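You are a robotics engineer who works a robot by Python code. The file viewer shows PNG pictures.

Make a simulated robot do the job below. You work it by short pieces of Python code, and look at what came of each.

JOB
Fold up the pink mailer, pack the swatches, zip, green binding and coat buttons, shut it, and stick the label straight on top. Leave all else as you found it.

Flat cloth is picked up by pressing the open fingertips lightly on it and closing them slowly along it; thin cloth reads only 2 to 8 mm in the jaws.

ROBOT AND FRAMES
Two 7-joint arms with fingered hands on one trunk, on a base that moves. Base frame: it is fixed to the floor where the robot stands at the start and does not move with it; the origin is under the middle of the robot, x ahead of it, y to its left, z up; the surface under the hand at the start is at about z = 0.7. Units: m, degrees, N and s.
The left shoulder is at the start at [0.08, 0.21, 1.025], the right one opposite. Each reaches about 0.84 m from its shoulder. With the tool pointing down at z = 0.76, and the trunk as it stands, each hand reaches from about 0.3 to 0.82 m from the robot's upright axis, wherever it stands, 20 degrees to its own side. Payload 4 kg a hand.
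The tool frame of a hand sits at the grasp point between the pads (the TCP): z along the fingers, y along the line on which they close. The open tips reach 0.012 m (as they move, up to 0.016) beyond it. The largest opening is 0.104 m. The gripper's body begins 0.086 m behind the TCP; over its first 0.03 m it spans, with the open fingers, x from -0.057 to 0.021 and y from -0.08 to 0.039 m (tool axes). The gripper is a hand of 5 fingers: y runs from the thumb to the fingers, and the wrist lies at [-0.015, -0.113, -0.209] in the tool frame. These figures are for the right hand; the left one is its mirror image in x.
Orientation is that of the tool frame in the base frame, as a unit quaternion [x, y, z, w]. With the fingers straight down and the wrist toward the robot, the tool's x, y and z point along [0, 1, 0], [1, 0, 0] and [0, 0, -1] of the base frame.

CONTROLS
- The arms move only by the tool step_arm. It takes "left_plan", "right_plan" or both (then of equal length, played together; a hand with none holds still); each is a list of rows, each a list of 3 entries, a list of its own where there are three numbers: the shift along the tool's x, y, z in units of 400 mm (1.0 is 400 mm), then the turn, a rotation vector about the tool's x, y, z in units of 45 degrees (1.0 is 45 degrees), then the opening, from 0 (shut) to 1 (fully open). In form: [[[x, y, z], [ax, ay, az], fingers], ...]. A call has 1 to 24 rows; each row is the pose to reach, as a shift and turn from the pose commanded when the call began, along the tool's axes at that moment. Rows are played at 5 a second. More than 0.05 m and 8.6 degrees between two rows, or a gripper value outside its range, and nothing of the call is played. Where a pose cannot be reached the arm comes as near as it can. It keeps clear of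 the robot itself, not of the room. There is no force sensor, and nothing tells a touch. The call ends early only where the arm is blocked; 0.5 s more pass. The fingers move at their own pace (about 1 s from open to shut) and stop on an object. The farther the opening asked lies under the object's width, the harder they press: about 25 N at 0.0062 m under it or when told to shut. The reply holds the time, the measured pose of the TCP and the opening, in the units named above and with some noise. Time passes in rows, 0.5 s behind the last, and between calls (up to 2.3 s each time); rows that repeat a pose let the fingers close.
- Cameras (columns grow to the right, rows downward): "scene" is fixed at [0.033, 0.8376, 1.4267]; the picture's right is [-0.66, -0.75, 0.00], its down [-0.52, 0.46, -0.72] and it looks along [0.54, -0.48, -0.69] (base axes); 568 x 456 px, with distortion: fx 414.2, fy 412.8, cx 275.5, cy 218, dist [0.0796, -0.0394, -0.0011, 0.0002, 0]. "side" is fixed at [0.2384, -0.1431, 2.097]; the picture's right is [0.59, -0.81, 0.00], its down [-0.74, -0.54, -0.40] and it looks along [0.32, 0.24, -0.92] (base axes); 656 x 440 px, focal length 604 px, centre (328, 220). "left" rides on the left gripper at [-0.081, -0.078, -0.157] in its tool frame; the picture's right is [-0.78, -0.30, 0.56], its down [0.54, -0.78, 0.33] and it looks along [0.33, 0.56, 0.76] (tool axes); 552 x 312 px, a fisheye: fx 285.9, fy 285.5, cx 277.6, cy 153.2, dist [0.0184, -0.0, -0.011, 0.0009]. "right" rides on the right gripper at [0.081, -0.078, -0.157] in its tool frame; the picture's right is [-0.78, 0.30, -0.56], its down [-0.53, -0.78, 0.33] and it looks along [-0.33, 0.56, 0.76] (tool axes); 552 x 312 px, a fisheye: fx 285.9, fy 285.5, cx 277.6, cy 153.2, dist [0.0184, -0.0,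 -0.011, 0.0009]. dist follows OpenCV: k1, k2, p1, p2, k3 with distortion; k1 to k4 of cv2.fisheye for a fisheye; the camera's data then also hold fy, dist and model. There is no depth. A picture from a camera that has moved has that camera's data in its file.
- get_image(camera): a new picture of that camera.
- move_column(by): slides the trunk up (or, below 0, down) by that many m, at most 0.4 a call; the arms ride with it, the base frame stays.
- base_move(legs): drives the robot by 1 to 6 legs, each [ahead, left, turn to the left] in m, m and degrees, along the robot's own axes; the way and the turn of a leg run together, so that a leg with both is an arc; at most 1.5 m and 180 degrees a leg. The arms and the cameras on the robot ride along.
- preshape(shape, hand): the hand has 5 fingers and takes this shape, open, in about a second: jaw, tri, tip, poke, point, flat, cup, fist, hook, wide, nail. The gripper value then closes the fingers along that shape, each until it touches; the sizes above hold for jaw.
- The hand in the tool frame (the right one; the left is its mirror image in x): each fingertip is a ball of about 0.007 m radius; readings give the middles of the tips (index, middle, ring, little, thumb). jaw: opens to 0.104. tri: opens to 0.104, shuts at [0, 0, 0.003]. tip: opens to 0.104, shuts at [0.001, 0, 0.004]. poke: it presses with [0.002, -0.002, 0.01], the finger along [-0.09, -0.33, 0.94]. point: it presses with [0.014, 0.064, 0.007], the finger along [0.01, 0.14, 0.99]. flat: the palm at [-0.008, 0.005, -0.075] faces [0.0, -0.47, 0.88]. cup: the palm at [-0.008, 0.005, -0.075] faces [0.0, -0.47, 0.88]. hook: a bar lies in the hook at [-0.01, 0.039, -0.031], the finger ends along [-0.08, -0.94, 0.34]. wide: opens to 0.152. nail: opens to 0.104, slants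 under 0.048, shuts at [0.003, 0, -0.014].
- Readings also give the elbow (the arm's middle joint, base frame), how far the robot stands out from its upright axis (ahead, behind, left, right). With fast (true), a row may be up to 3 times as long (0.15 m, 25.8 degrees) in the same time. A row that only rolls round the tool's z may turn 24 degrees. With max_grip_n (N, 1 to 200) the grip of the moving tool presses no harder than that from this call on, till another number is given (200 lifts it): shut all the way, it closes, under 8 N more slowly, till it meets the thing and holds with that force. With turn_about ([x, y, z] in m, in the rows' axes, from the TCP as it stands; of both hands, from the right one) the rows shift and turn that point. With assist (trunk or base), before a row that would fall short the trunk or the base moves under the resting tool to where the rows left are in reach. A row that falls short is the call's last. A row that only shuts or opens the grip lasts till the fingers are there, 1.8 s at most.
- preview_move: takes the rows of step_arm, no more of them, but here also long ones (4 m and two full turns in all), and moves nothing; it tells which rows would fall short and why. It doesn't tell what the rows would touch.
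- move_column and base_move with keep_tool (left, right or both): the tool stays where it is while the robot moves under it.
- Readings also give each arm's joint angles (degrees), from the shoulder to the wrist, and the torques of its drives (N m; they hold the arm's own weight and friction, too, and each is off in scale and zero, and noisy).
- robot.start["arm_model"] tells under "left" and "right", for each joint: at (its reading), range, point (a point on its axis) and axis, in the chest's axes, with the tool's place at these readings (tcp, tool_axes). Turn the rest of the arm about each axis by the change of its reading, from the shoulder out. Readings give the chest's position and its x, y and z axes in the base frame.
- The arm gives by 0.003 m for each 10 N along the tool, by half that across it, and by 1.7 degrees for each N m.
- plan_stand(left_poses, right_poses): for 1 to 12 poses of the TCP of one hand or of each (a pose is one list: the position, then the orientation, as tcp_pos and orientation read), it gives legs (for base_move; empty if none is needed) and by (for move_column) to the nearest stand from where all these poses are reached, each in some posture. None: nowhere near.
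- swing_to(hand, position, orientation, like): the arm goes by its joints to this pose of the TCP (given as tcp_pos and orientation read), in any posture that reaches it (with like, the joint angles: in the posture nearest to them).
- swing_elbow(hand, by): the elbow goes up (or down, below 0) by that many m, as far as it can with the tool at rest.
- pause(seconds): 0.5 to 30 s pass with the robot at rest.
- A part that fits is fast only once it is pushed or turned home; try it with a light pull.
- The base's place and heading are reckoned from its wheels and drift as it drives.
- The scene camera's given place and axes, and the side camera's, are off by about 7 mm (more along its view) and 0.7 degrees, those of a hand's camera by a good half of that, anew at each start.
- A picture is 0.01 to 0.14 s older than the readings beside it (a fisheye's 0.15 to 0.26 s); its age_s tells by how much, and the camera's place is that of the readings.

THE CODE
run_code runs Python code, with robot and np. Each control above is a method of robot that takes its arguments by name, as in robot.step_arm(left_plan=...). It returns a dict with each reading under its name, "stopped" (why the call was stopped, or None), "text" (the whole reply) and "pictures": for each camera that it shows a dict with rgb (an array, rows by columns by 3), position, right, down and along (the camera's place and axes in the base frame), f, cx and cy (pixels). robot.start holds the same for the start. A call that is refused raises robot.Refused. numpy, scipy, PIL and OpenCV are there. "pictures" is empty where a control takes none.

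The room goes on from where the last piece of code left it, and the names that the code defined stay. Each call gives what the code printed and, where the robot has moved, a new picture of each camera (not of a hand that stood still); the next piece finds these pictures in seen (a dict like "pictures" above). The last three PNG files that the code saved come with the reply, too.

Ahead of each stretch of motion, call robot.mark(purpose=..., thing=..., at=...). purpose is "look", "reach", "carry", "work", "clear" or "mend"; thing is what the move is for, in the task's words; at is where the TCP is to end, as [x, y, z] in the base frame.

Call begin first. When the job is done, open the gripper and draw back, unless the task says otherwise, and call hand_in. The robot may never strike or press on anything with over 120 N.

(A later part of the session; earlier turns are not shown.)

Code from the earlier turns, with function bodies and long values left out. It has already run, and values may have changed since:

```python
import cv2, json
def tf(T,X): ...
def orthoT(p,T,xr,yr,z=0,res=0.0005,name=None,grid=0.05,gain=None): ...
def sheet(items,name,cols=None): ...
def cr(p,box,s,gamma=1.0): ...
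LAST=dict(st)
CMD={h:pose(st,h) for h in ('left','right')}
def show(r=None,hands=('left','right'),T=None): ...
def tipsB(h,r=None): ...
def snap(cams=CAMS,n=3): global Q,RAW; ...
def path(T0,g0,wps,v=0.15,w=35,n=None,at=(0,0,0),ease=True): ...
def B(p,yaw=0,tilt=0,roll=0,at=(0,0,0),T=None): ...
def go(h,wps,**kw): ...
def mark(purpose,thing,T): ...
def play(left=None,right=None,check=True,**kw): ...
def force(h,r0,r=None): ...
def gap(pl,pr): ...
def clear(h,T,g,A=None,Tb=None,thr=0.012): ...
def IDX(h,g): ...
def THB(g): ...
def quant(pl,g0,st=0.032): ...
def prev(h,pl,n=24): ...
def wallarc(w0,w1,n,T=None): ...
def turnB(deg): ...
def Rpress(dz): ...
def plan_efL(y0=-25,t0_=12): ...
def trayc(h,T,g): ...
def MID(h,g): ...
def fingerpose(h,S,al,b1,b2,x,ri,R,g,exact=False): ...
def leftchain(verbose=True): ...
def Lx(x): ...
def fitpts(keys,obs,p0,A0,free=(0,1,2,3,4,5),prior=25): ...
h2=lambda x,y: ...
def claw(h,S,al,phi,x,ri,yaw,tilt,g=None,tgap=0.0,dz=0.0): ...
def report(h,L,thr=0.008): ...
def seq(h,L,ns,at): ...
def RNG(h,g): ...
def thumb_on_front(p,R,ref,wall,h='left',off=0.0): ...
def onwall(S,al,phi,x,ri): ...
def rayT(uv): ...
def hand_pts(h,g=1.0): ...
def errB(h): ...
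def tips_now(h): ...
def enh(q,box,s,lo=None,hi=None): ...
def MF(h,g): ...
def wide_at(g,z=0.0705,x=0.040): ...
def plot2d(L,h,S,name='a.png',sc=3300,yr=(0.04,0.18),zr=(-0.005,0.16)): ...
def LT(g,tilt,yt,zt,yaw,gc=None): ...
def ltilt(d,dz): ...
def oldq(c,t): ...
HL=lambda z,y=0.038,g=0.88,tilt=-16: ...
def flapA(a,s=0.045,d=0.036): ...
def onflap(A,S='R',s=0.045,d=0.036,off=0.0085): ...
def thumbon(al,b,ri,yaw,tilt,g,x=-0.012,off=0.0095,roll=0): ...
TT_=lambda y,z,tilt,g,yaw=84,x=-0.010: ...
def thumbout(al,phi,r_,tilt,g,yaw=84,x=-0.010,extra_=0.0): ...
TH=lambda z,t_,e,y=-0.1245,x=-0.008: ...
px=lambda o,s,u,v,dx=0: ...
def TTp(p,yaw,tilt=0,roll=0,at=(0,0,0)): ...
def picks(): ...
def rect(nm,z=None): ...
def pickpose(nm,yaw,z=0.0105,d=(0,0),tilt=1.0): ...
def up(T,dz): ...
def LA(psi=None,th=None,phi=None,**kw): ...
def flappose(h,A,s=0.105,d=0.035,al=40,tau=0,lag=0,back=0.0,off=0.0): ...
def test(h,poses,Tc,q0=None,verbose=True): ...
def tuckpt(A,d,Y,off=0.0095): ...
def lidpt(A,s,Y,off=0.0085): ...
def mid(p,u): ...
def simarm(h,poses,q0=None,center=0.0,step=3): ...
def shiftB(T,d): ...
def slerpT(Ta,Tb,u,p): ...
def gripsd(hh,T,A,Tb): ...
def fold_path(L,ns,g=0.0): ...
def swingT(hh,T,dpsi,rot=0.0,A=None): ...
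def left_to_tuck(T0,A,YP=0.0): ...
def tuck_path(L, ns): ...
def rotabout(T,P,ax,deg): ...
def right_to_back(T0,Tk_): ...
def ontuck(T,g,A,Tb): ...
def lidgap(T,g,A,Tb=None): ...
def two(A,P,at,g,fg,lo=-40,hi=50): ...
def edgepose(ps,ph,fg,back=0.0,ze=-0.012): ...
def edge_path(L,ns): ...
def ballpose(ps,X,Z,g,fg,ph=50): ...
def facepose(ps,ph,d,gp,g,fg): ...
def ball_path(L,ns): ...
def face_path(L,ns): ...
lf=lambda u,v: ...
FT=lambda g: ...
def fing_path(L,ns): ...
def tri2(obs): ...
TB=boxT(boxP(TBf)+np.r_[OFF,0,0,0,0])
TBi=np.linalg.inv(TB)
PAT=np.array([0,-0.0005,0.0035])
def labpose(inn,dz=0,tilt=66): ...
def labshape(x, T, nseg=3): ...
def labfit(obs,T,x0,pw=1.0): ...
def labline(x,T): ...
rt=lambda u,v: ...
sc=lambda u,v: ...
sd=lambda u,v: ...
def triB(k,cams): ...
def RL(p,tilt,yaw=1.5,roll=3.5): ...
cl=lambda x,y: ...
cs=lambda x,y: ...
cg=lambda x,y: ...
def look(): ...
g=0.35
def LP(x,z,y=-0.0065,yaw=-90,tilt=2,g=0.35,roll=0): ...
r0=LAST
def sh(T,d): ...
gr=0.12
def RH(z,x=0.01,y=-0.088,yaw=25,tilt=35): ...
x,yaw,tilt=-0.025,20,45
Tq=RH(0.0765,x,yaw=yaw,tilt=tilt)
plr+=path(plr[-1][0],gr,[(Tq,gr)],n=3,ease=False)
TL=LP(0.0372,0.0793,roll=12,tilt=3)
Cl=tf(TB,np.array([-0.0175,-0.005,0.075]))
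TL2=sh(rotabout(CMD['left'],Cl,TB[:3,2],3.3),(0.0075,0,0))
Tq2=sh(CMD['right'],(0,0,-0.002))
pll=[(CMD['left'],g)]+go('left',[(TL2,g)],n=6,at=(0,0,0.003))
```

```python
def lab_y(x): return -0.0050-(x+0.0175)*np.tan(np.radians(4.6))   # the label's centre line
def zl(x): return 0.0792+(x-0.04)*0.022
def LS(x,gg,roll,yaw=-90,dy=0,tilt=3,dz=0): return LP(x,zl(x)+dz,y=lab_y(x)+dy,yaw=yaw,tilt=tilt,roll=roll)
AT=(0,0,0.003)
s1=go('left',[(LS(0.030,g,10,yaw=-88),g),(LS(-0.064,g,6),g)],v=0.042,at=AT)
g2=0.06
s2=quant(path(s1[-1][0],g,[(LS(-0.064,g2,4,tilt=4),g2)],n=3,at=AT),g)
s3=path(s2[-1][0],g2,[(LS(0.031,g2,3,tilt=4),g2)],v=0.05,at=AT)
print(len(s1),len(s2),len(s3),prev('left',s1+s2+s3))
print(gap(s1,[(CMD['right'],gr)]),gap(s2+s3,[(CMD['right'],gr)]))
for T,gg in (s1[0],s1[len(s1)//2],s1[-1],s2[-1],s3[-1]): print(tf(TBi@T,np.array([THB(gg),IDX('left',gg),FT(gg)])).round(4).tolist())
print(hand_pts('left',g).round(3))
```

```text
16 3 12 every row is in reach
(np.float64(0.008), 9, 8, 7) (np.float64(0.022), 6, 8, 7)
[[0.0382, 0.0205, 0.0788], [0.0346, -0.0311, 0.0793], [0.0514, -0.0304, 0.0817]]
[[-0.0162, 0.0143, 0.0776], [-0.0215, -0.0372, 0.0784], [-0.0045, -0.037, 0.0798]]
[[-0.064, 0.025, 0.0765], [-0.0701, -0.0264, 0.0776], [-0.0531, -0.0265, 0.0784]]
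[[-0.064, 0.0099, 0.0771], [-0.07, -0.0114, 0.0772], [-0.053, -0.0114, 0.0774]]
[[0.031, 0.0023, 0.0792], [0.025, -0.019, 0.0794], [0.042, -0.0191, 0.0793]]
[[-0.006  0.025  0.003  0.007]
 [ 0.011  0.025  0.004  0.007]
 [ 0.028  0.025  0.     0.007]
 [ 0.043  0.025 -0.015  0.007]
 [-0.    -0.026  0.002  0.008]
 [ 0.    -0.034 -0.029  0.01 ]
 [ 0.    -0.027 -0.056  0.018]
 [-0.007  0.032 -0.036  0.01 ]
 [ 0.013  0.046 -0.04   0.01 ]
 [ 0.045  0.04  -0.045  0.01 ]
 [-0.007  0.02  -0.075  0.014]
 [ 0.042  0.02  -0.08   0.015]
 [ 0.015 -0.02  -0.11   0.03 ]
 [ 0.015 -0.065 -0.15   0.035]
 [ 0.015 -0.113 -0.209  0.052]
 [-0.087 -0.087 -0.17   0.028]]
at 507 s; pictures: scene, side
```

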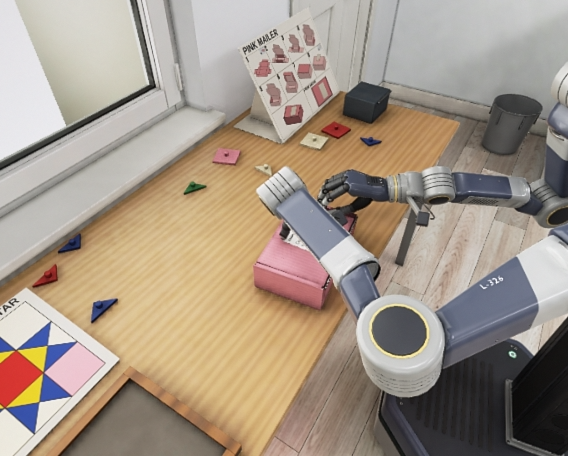

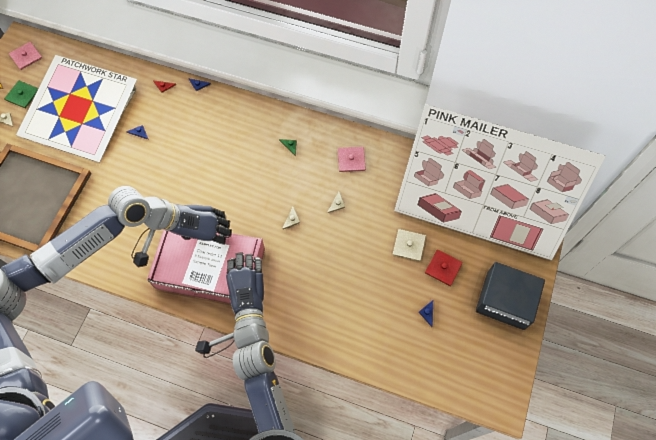

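```python
def ez(n): u=np.arange(1,n+1)/n; return u-0.19*np.sin(2*np.pi*u)/(2*np.pi)
s1=go('left',[(LS(0.032,g,10,yaw=-88),g)],n=2,at=AT,ease=False)
s1+=[(LS(0.032-0.096*u,g,10-4*u,yaw=-88-2*u),g) for u in np.arange(1,14)/13]
s2=quant([(LS(-0.064,g+(g2-g)*u,6-2*u,tilt=3+u),g+(g2-g)*u) for u in (1/3,2/3,1)],g)
s3=[(LS(-0.064+0.094*u,g2,4-u,tilt=4),g2) for u in ez(11)]
Pth=tf(CMD['right'],THB(gr)); Tq3=rotabout(CMD['right'],Pth,TB[:3,0],12)
plr=go('right',[(Tq3,gr)],n=3,at=THB(gr),ease=False)
print(prev('left',s1+s2+s3),prev('right',plr),clear('right',Tq3,gr))
print(gap(s1,plr),gap(s2+s3,[(Tq3,gr)]))
for T,gg in (s1[0],s1[len(s1)//2],s1[-1],s2[-1],s3[-1]): print(tf(TBi@T,np.array([THB(gg),IDX('left',gg),FT(gg)])).round(4).tolist())
```

```text
every row is in reach every row is in reach {'fw': (11, '5-6'), 'lid': (-7, '4'), 'tuck': (9, '5-6'), 'dR': (2, '4-5'), 'efR': (8, '5'), 'oR': (10, '5'), 'tR': (2, '5'), 'iR': (2, '5')}
(np.float64(0.025), 7, 8, 0) (np.float64(0.031), 7, 8, 0)
[[0.0372, 0.02, 0.0788], [0.0334, -0.0316, 0.0793], [0.0502, -0.0309, 0.0816]]
[[-0.0127, 0.0208, 0.0777], [-0.018, -0.0307, 0.0785], [-0.001, -0.0304, 0.0799]]
[[-0.064, 0.025, 0.0765], [-0.0701, -0.0264, 0.0776], [-0.0531, -0.0265, 0.0784]]
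[[-0.064, 0.0099, 0.0771], [-0.07, -0.0114, 0.0772], [-0.053, -0.0114, 0.0774]]
[[0.03, 0.0023, 0.0792], [0.024, -0.0189, 0.0794], [0.041, -0.019, 0.0793]]
at 507 s; pictures: scene, side
```

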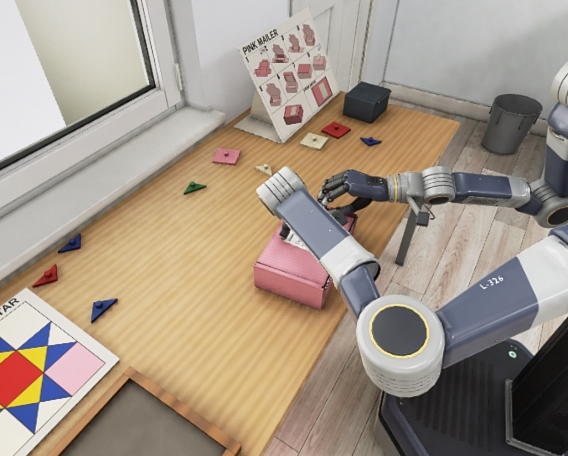

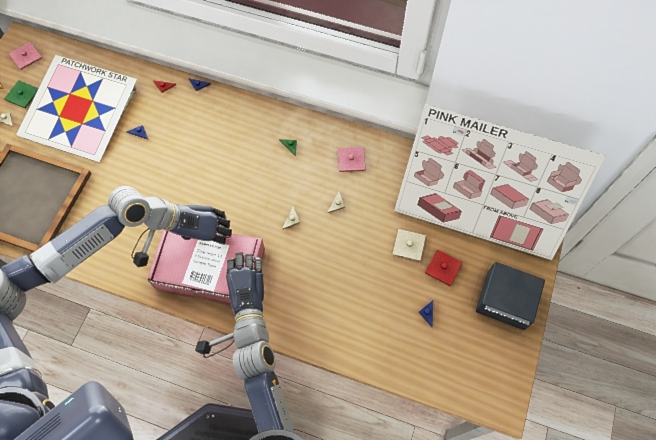

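```python
Tq3=rotabout(CMD['right'],Pth,TB[:3,0],10)
plr=go('right',[(Tq3,gr)],n=3,at=THB(gr),ease=False)
mark('work','label',s1[-1][0])
play(left=s1,right=plr)
show(); print(tipsB('left').round(4),force('left',r0)); print(tipsB('right')[4].round(4))
look()
sheet([enh(Q['left'],(200,20,552,312),3),enh(Q['right'],(0,40,320,312),3)],'/tmp/a.png')
```

```text
t 510.6 stopped None ["left joints allow a turn about the tool's z of: [150.0, -180.0]", "right joints allow a turn about the tool's z of: [0.0, 0.0]"]
  left tcp [-0.062  -0.0017  0.0834] err mm [ 2.3 -0.6  3.5] deg 0.7 w 0.0367 q [ 46  73 -92  95  99 -58 -53] tau [-0.7  9.   2.   2.3  0.4 -0.6  0.2]
  right tcp [-0.0197 -0.0888  0.0901] err mm [-2.8 -1.7  3.7] deg 0.5 w 0.0134 q [-32 -10   7 108 -25 -14  35] tau [-1.3  1.5 -0.6  3.3  0.   0.2  0. ]
[[-0.0686 -0.0261  0.0794]
 [-0.0507 -0.0269  0.0815]
 [-0.0354 -0.0278  0.0877]
 [-0.0218 -0.0286  0.1011]
 [-0.0603  0.0242  0.0792]] [ -1.7  -3.2 -13.4]
[-0.0273 -0.0887  0.0778]
at 511 s; pictures: scene, right, left, side, c.png
```

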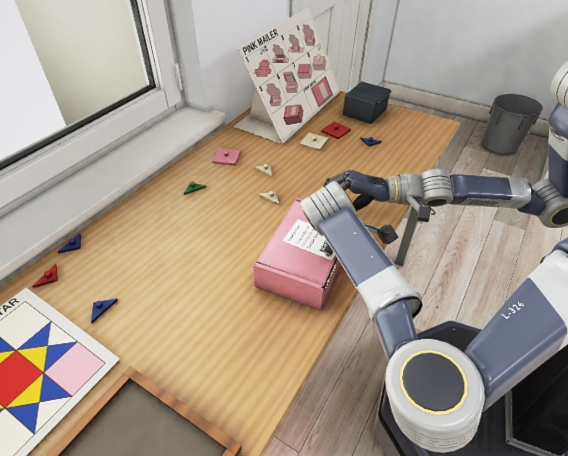

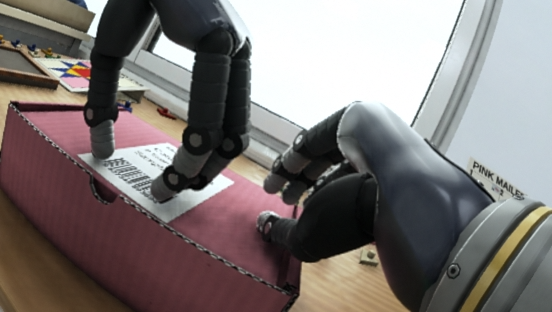

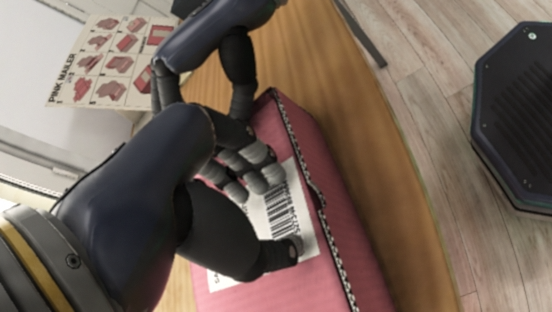

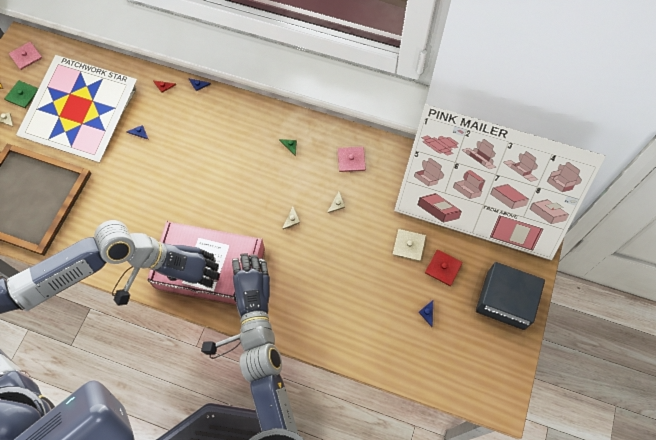

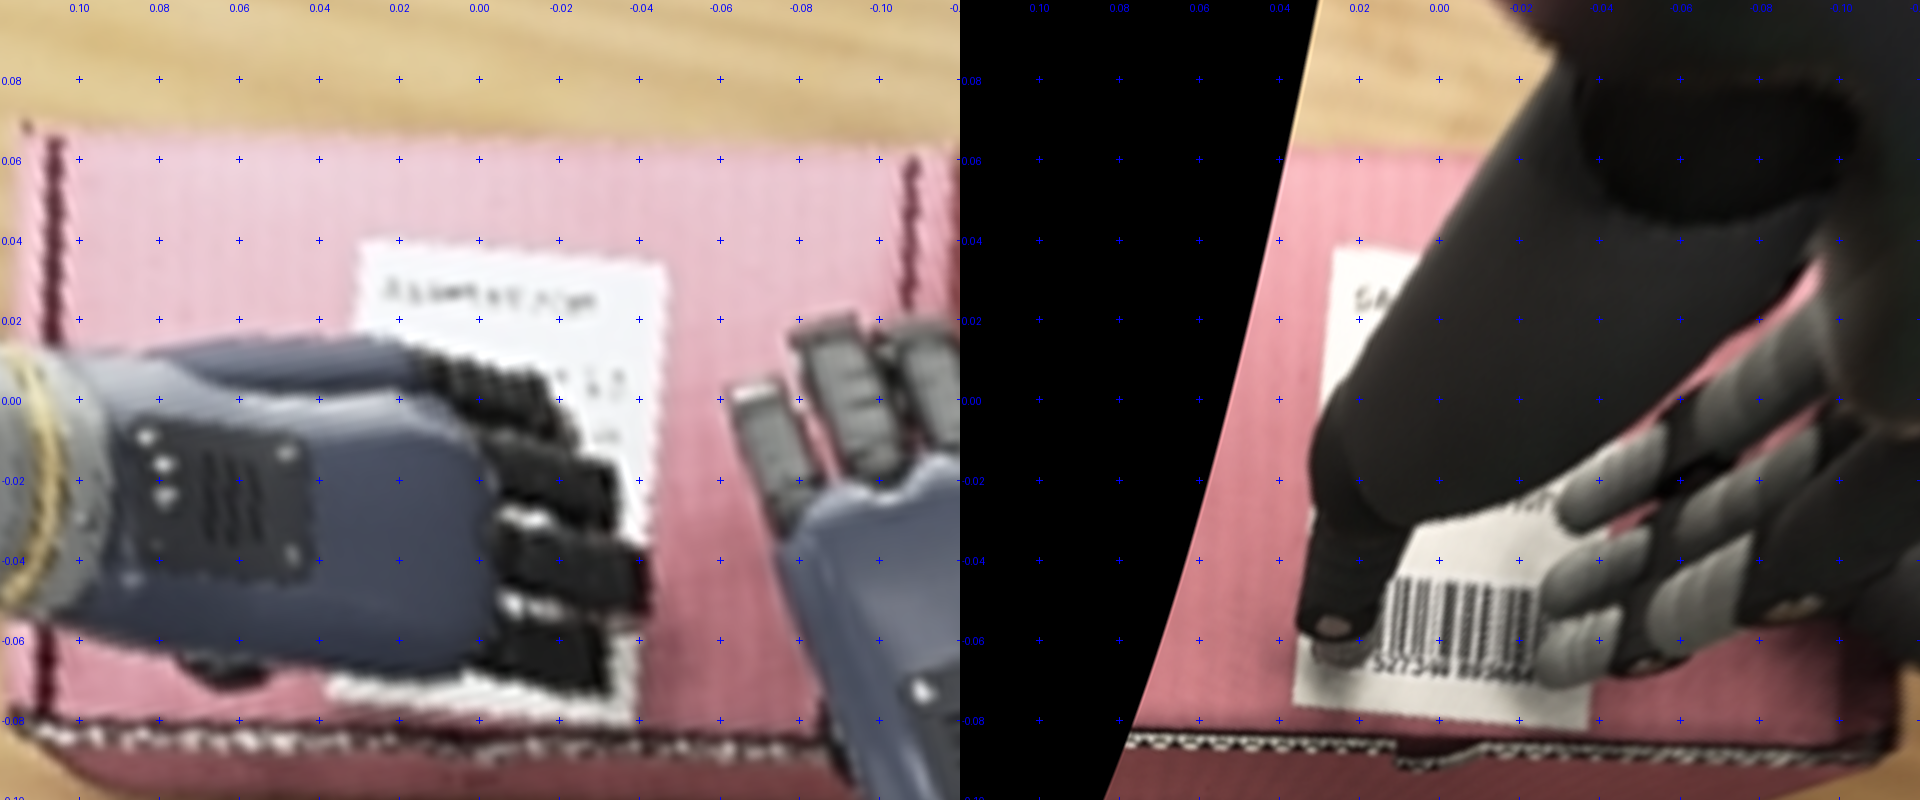

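```python
Tle=B((0.02,0.19,0.21),-75,10,at=AT)
lift=quant(path(s3[-1][0],g2,[(sh(s3[-1][0],(0,0.002,0.03)),0.15),(Tle,1.0)],v=0.16,w=30,at=AT),g2)
print(len(lift),prev('left',s2+s3+lift))
for end,yaw,tilt in [((-0.07,-0.21,0.20),25,45),((-0.05,-0.22,0.21),25,45),((-0.09,-0.21,0.21),30,50)]:
    Tre=B(end,yaw,tilt,at=PAT)
    lr=quant(go('right',[(sh(CMD['right'],(0,-0.003,0.035)),0.2),(Tre,1.0)],v=0.16,w=30,n=len(lift),at=PAT),gr)
    print(end,prev('right',lr),gap(lift,lr),[clear('right',T,gg,thr=0.008) for T,gg in lr[1:4]])
print([clear('left',T,gg,thr=0.008) for T,gg in lift])
```

```text
10 every row is in reach
(-0.07, -0.21, 0.2) every row is in reach (np.float64(0.045), 0, 7, 0) [{}, {}, {}]
(-0.05, -0.22, 0.21) every row is in reach (np.float64(0.045), 0, 7, 0) [{}, {}, {}]
(-0.09, -0.21, 0.21) every row is in reach (np.float64(0.044), 0, 7, 0) [{}, {}, {}]
[{}, {}, {}, {}, {}, {}, {}, {}, {}, {}]
at 511 s; pictures: scene, side
```

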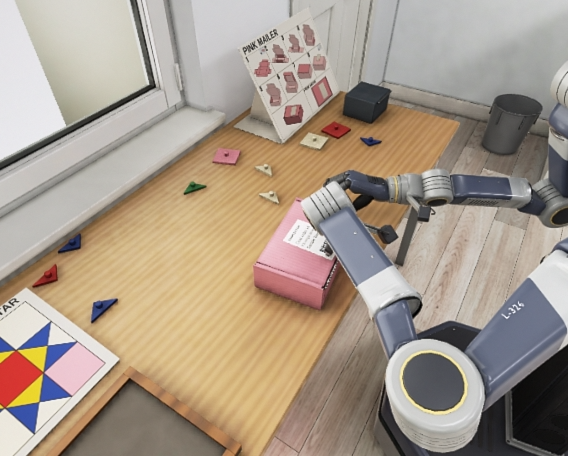

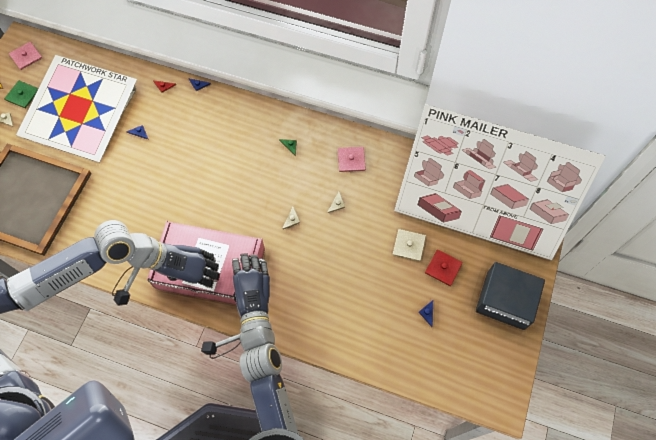

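```python
s3=[(LS(-0.064+0.091*u,g2,4-u,tilt=4),g2) for u in ez(13)]
mark('work','label',s3[-1][0])
play(left=s2+s3)
show(); print(tipsB('left').round(4),force('left',r0))
look()
```

```text
t 514.3 stopped None ["left joints allow a turn about the tool's z of: [100.0, -220.0]"]
  left tcp [ 0.0248 -0.0071  0.0862] err mm [-2.1  1.3  4.3] deg 0.3 w 0.0056 q [ 31  74 -84  67 108 -66 -65] tau [ 0.2 12.2  3.   0.9 -0.8  1.  -0.2]
  right tcp [-0.0199 -0.0881  0.09  ] err mm [-3.1 -1.   3.6] deg 0.5 w 0.0135 q [-32 -10   7 108 -25 -14  36] tau [-1.   1.8 -0.2  3.6 -0.   0.2 -0. ]
[[ 0.0187 -0.017   0.0831]
 [ 0.0358 -0.017   0.0835]
 [ 0.0514 -0.0179  0.0885]
 [ 0.066  -0.0191  0.1016]
 [ 0.0253  0.0057  0.0809]] [  4.6  -0.2 -10.2]
at 514 s; pictures: scene, left, side, c.png
```

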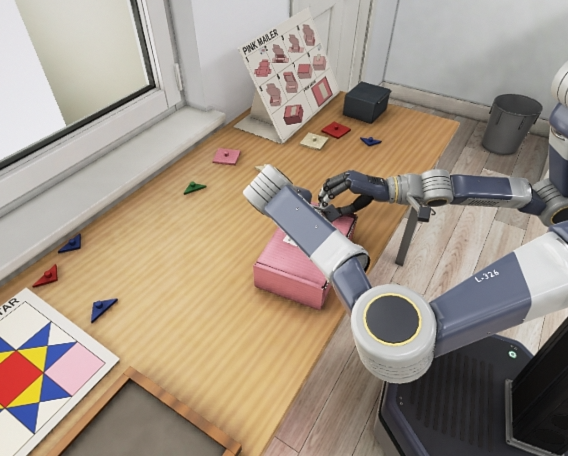

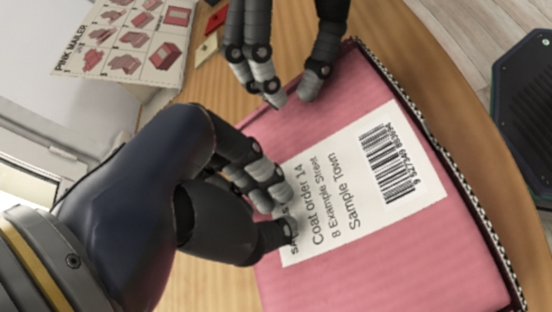

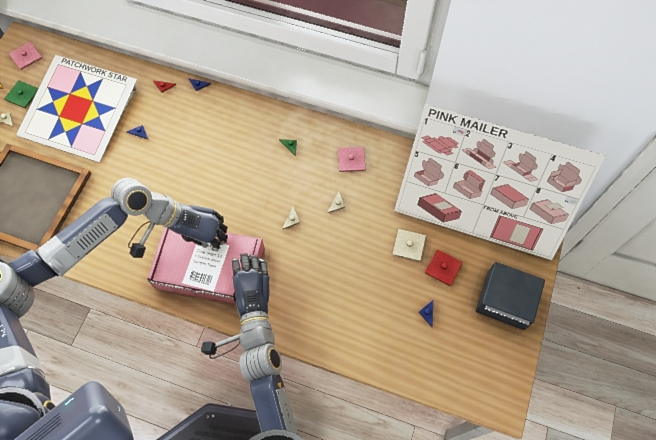

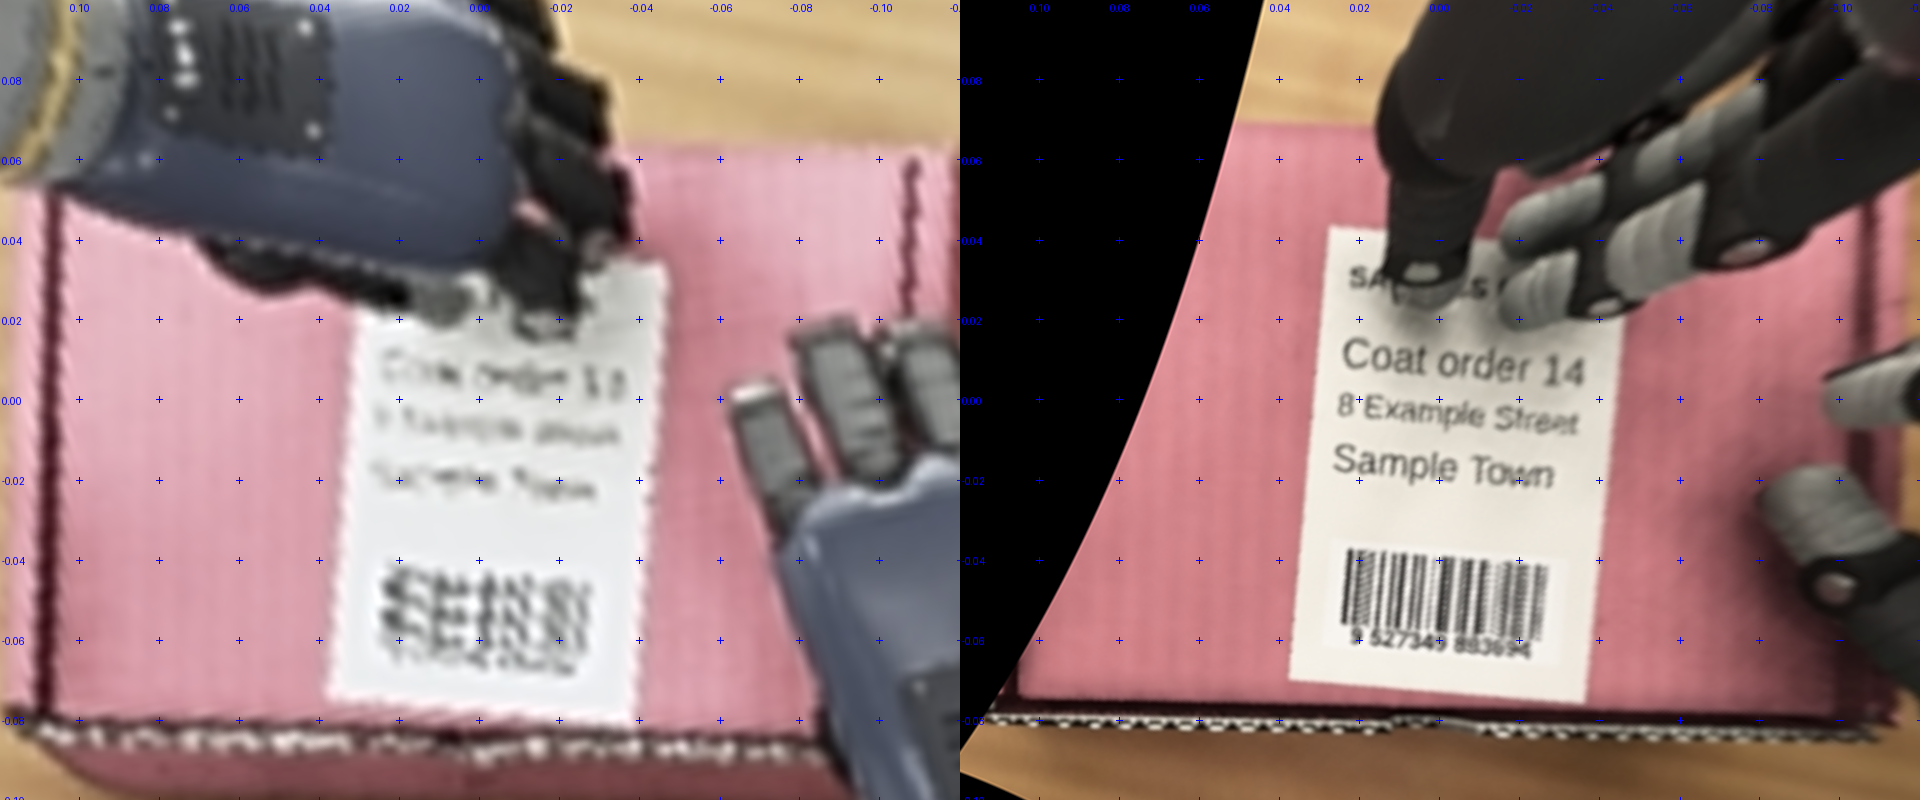

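```python
Tle=B((0.02,0.19,0.21),-75,10,at=AT); Tre=B((-0.07,-0.22,0.20),25,45,at=PAT)
Lu=sh(CMD['left'],(0,0.001,0.018)); Ru=sh(CMD['right'],(0,-0.001,0.02))
lift=[(Lu,g2)]+quant(path(Lu,g2,[(sh(Lu,(0,0.012,0.03)),0.2),(Tle,1.0)],v=0.16,w=30,n=9,at=AT),g2)
lr=[(Ru,gr)]+quant(path(Ru,gr,[(sh(Ru,(-0.003,-0.012,0.03)),0.25),(Tre,1.0)],v=0.16,w=30,n=9,at=PAT),gr)
print(gap(lift,lr),[clear('right',T,gg,thr=0.008) for T,gg in lr],[clear('left',T,gg,thr=0.008) for T,gg in lift])
mark('clear','pink mailer',Tle)
play(left=lift,right=lr)
show()
look()
sheet([enh(Q['left'],(250,0,552,312),3),enh(Q['right'],(0,40,330,312),3)],'/tmp/a.png')
sheet([enh(Q['scene'],(240,180,370,320),7),enh(Q['side'],(135,205,280,320),7)],'/tmp/b.png')
```

```text
(np.float64(0.043), 0, 7, 0) [{}, {}, {}, {}, {}, {}, {}, {}, {}, {}] [{}, {}, {}, {}, {}, {}, {}, {}, {}, {}]
t 517.3 stopped None ["left joints allow a turn about the tool's z of: [60.0, -60.0]", "right joints allow a turn about the tool's z of: [230.0, -260.0]"]
  left tcp [0.0196 0.1903 0.2118] err mm [-0.2 -0.2 -1.2] deg 0.3 w 0.1022 q [ 56  84 -73  66 120 -83 -66] tau [-0.1 14.3  5.6  1.9  0.8  0.5  0.1]
  right tcp [-0.0737 -0.2204  0.2035] err mm [-1.8  0.5  0.6] deg 0.4 w 0.0951 q [-38 -15  49 136  48 -49 -28] tau [0.  0.6 1.  5.1 0.4 1.2 0. ]
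at 520 s; pictures: scene, right, left, side, c.png, a.png, b.png
```

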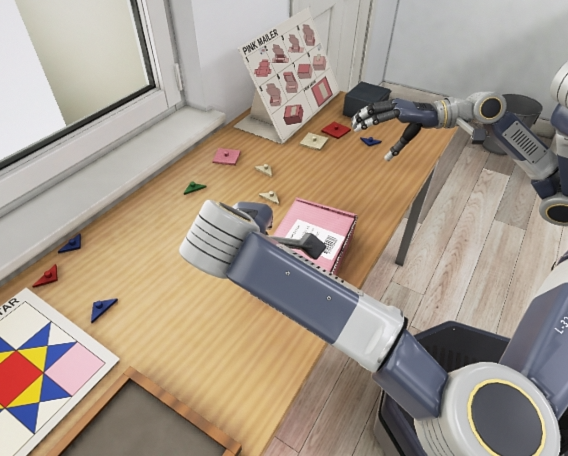

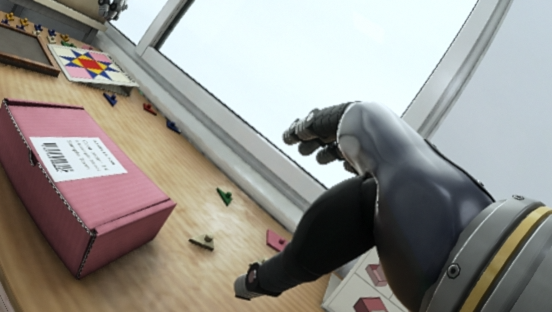

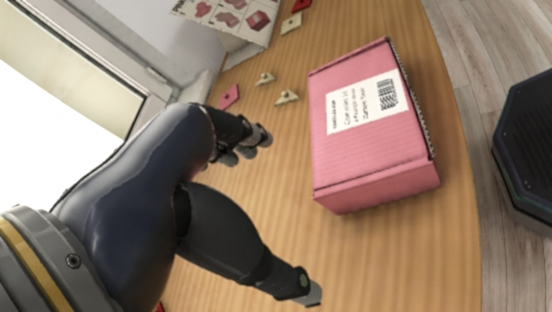

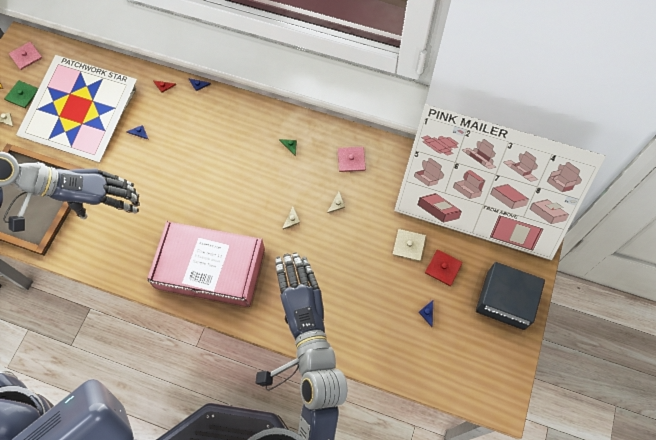

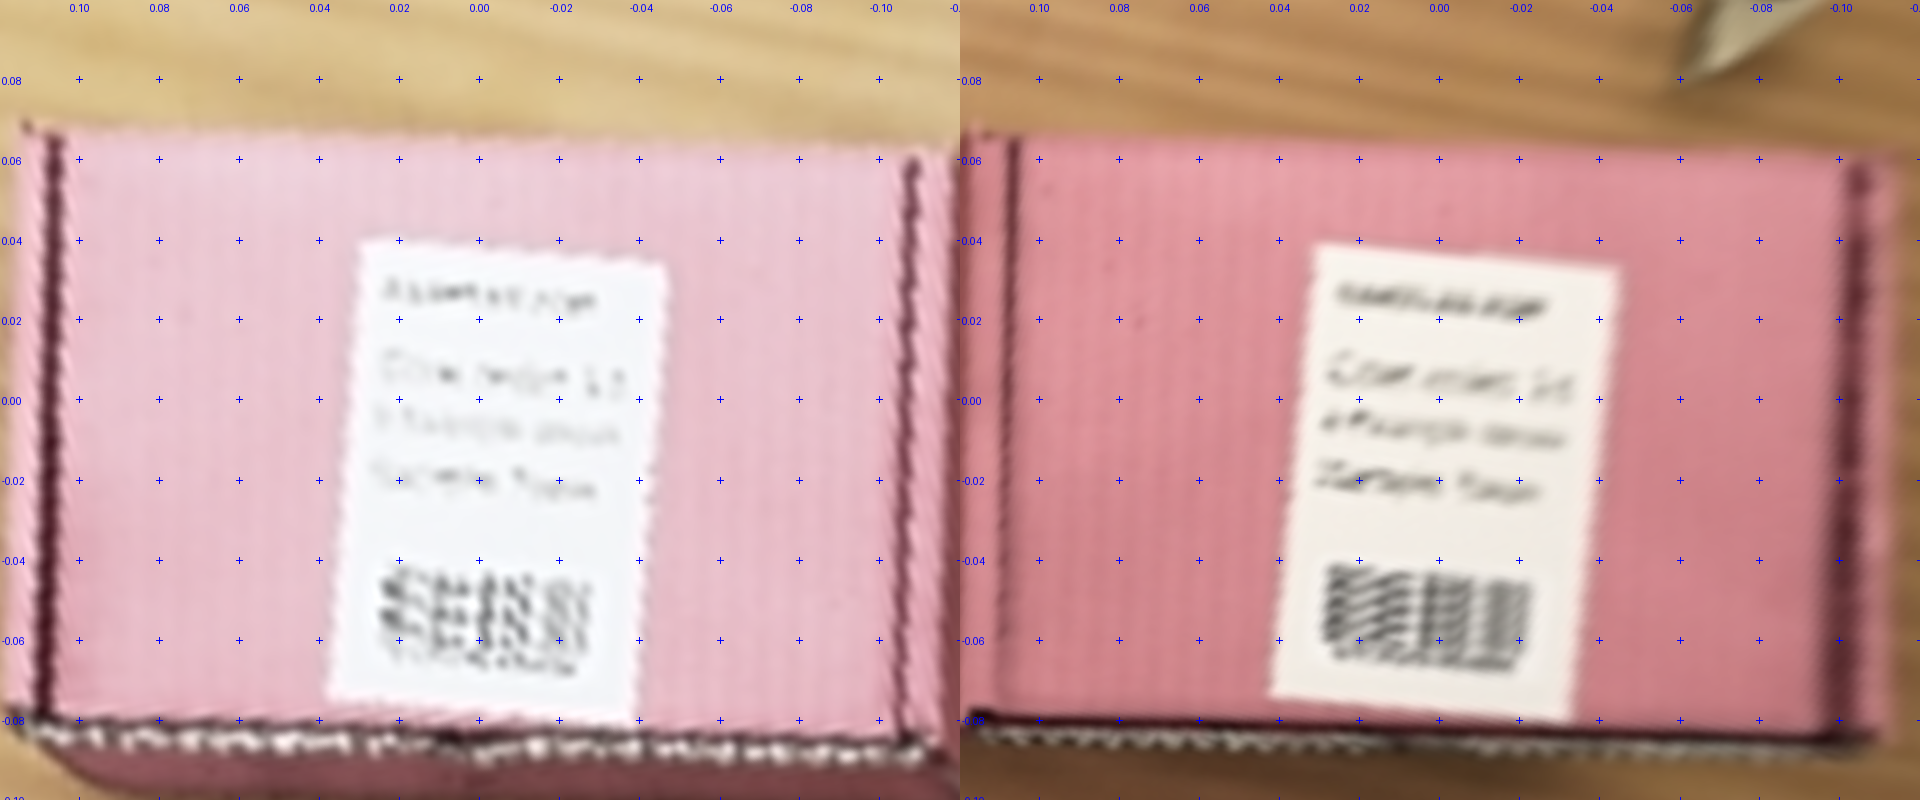

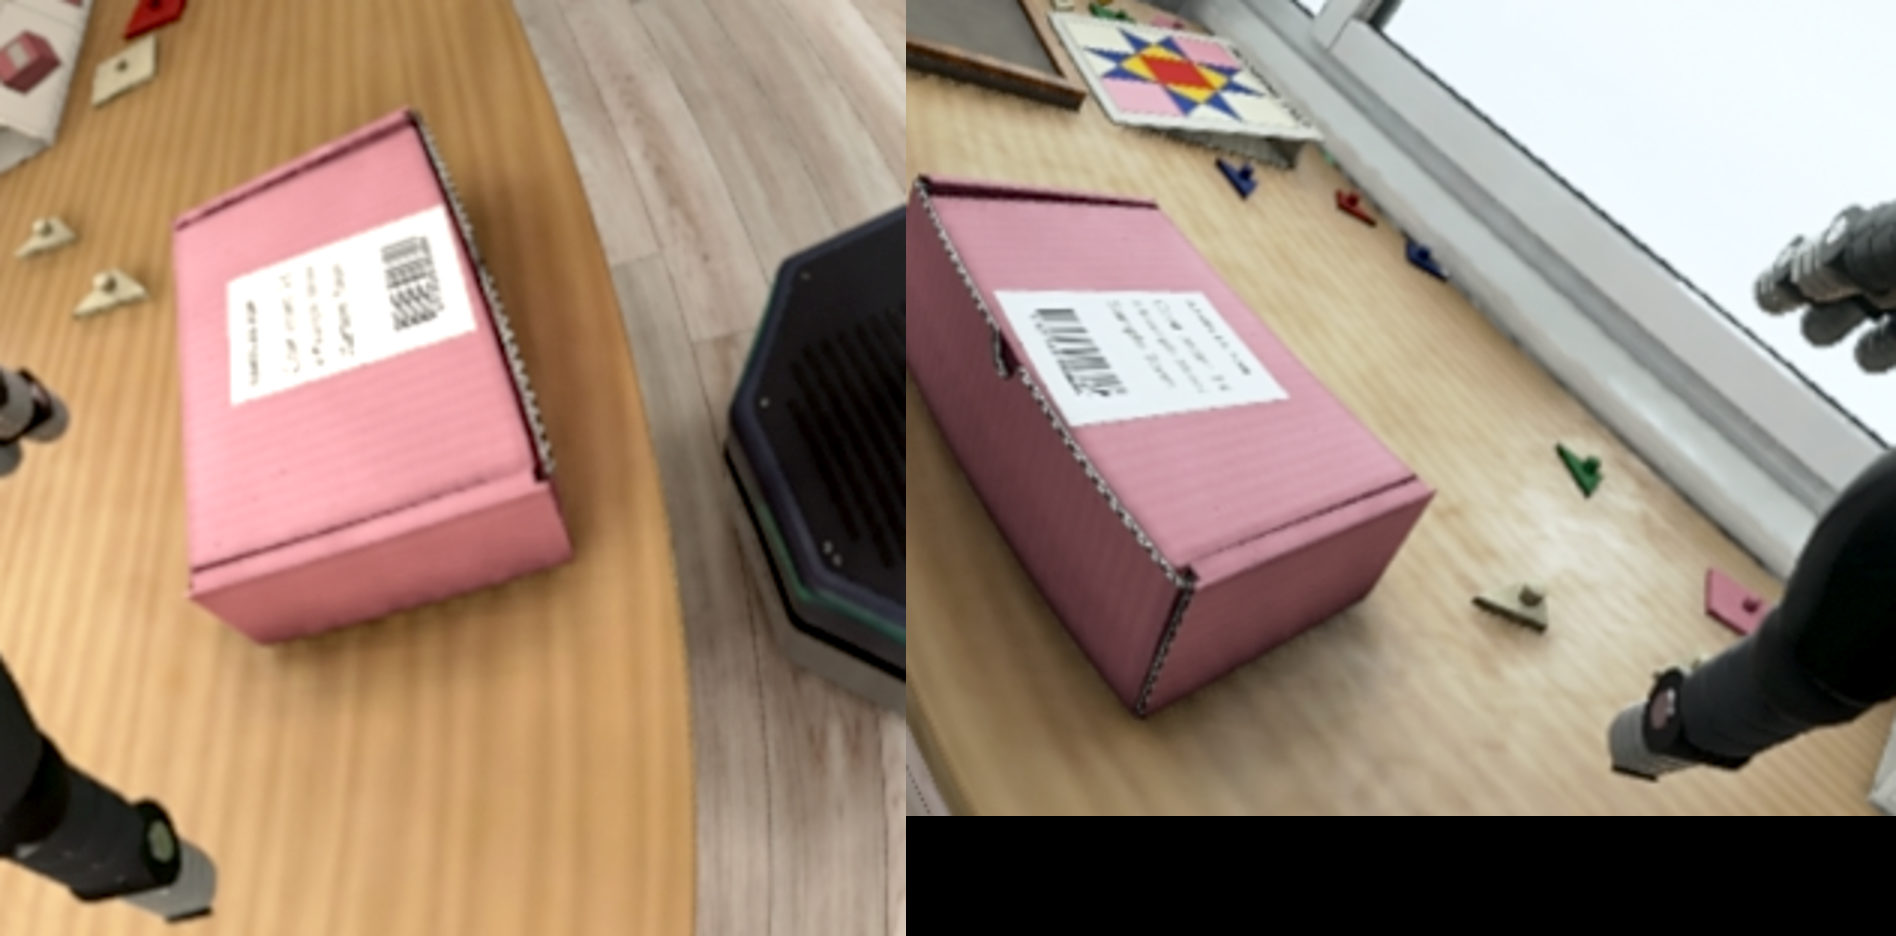

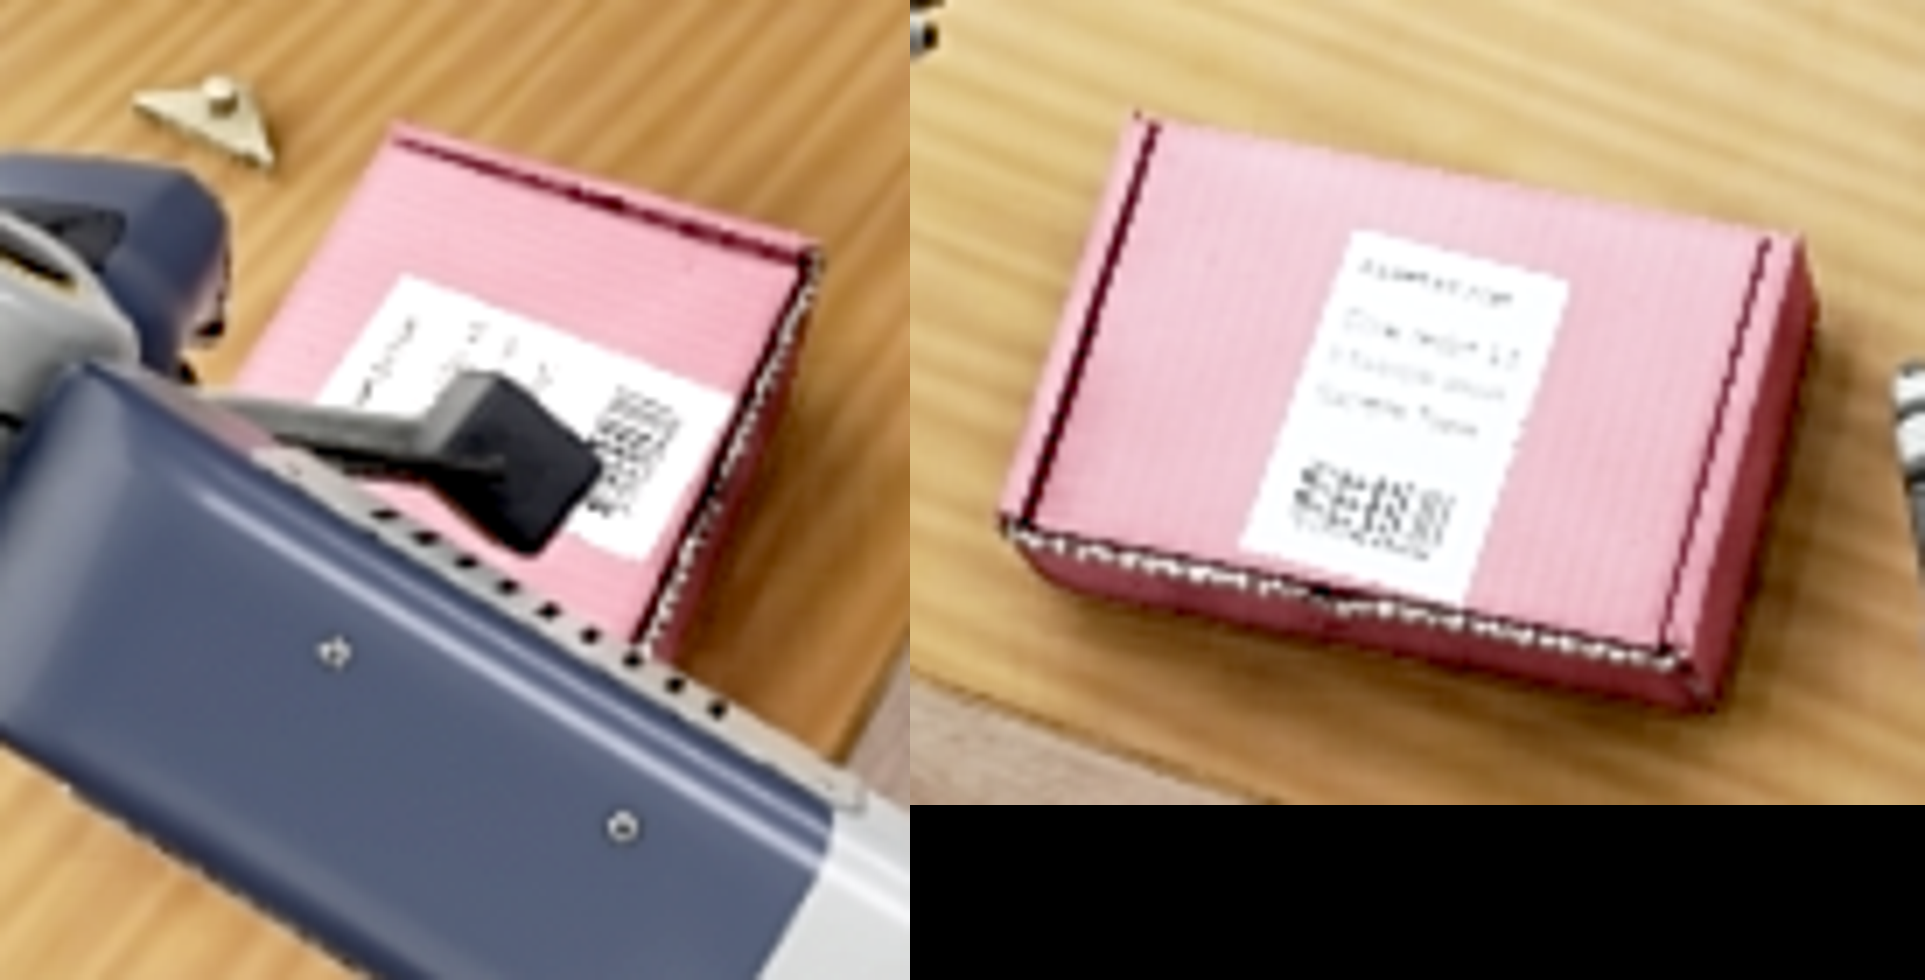

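```python
S=robot.start['pictures']
sheet([cr(S['side'],(0,0,656,440),1.45),cr(Q['side'],(0,0,656,440),1.45)],'/tmp/a.png')
sheet([cr(S['scene'],(0,0,568,456),1.6),cr(Q['scene'],(0,0,568,456),1.6)],'/tmp/b.png')
im=np.array(orthoT(Q['side'],TB,(-0.1,0.1),(-0.13,0.13),z=0.0735,res=0.00025,grid=0)).astype(float)
m=((im[...,1]>228)&(im[...,2]>235)).astype(np.uint8); m=cv2.morphologyEx(m,cv2.MORPH_CLOSE,np.ones((41,41),np.uint8)); m=cv2.morphologyEx(m,cv2.MORPH_OPEN,np.ones((15,15),np.uint8))
c=max(cv2.findContours(m,cv2.RETR_EXTERNAL,cv2.CHAIN_APPROX_NONE)[0],key=cv2.contourArea); print(cv2.minAreaRect(c))
rows=np.arange(170,690,4)
for x0,x1 in ((50,130),(910,1000)):
    xs=[x0+im[r-2:r+3,x0:x1,1].mean(0).argmin() for r in rows]; print('lid side gap angle',np.degrees(np.arctan(np.polyfit(rows,xs,1)[0])).round(2))
rows=np.arange(290,670,4)
print('label left',np.degrees(np.arctan(np.polyfit(rows,[np.nonzero(m[r])[0].min() for r in rows],1)[0])).round(2),'right',np.degrees(np.arctan(np.polyfit(rows,[np.nonzero(m[r])[0].max() for r in rows],1)[0])).round(2))
```

```text
((534.6736450195312, 478.298583984375), (308.8580017089844, 464.5390319824219), 4.646335601806641)
lid side gap angle -1.06
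lid side gap angle -0.28
label left -4.06 right -4.6
at 520 s; pictures: a.png, b.png
```

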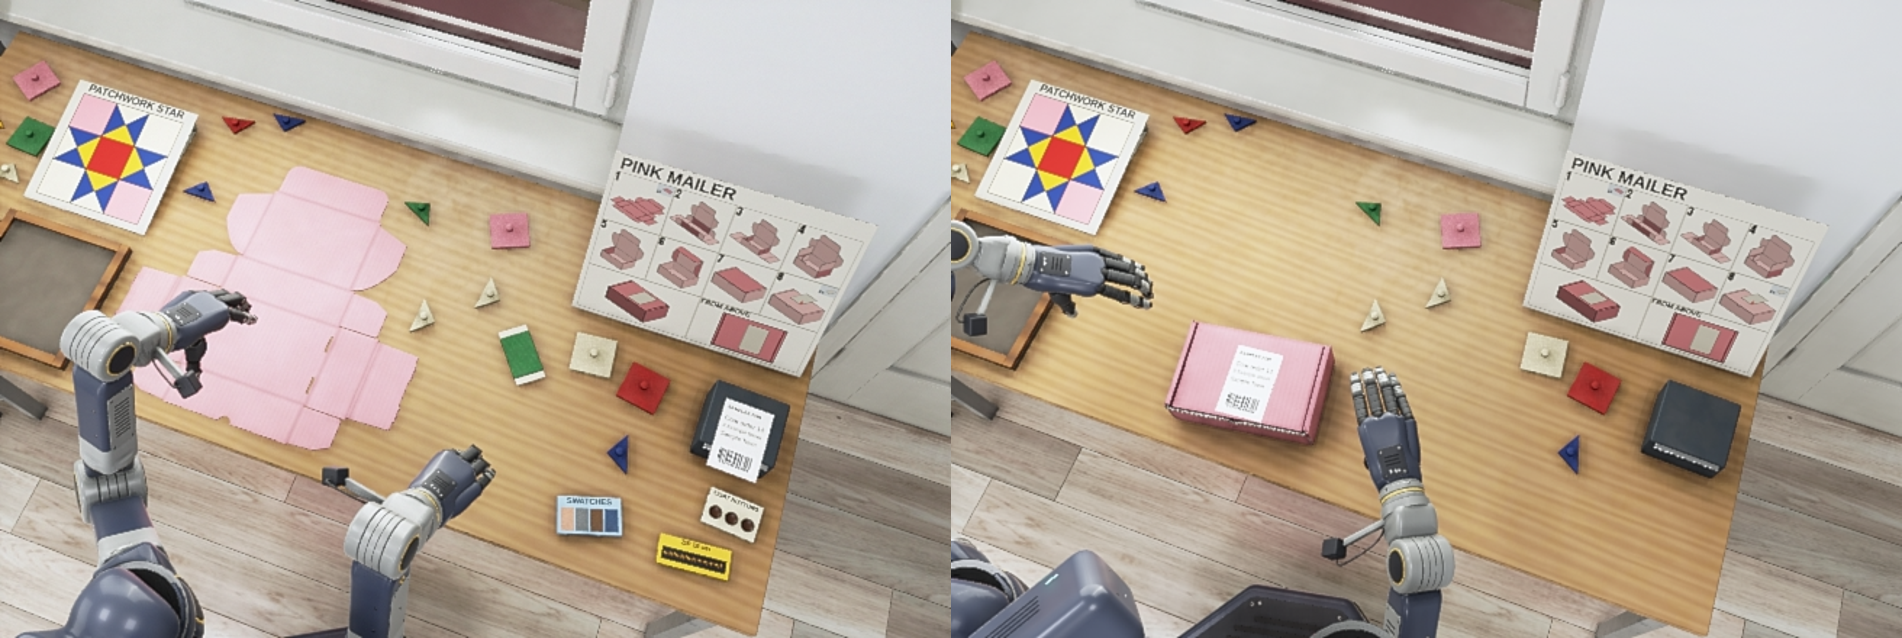

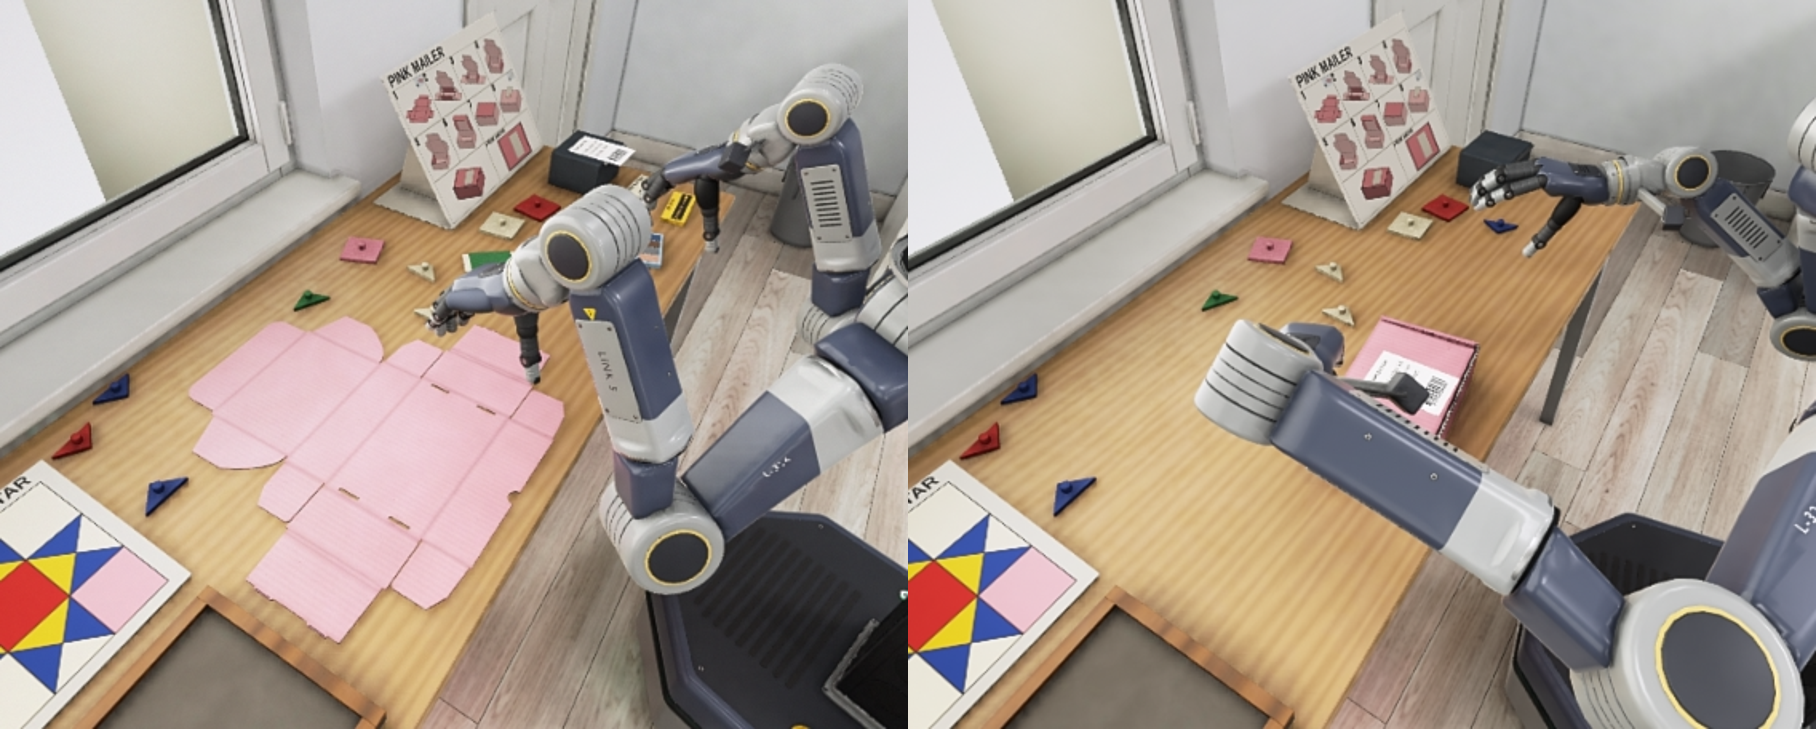

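Request:
hand_in()

```text
Handed in.
```

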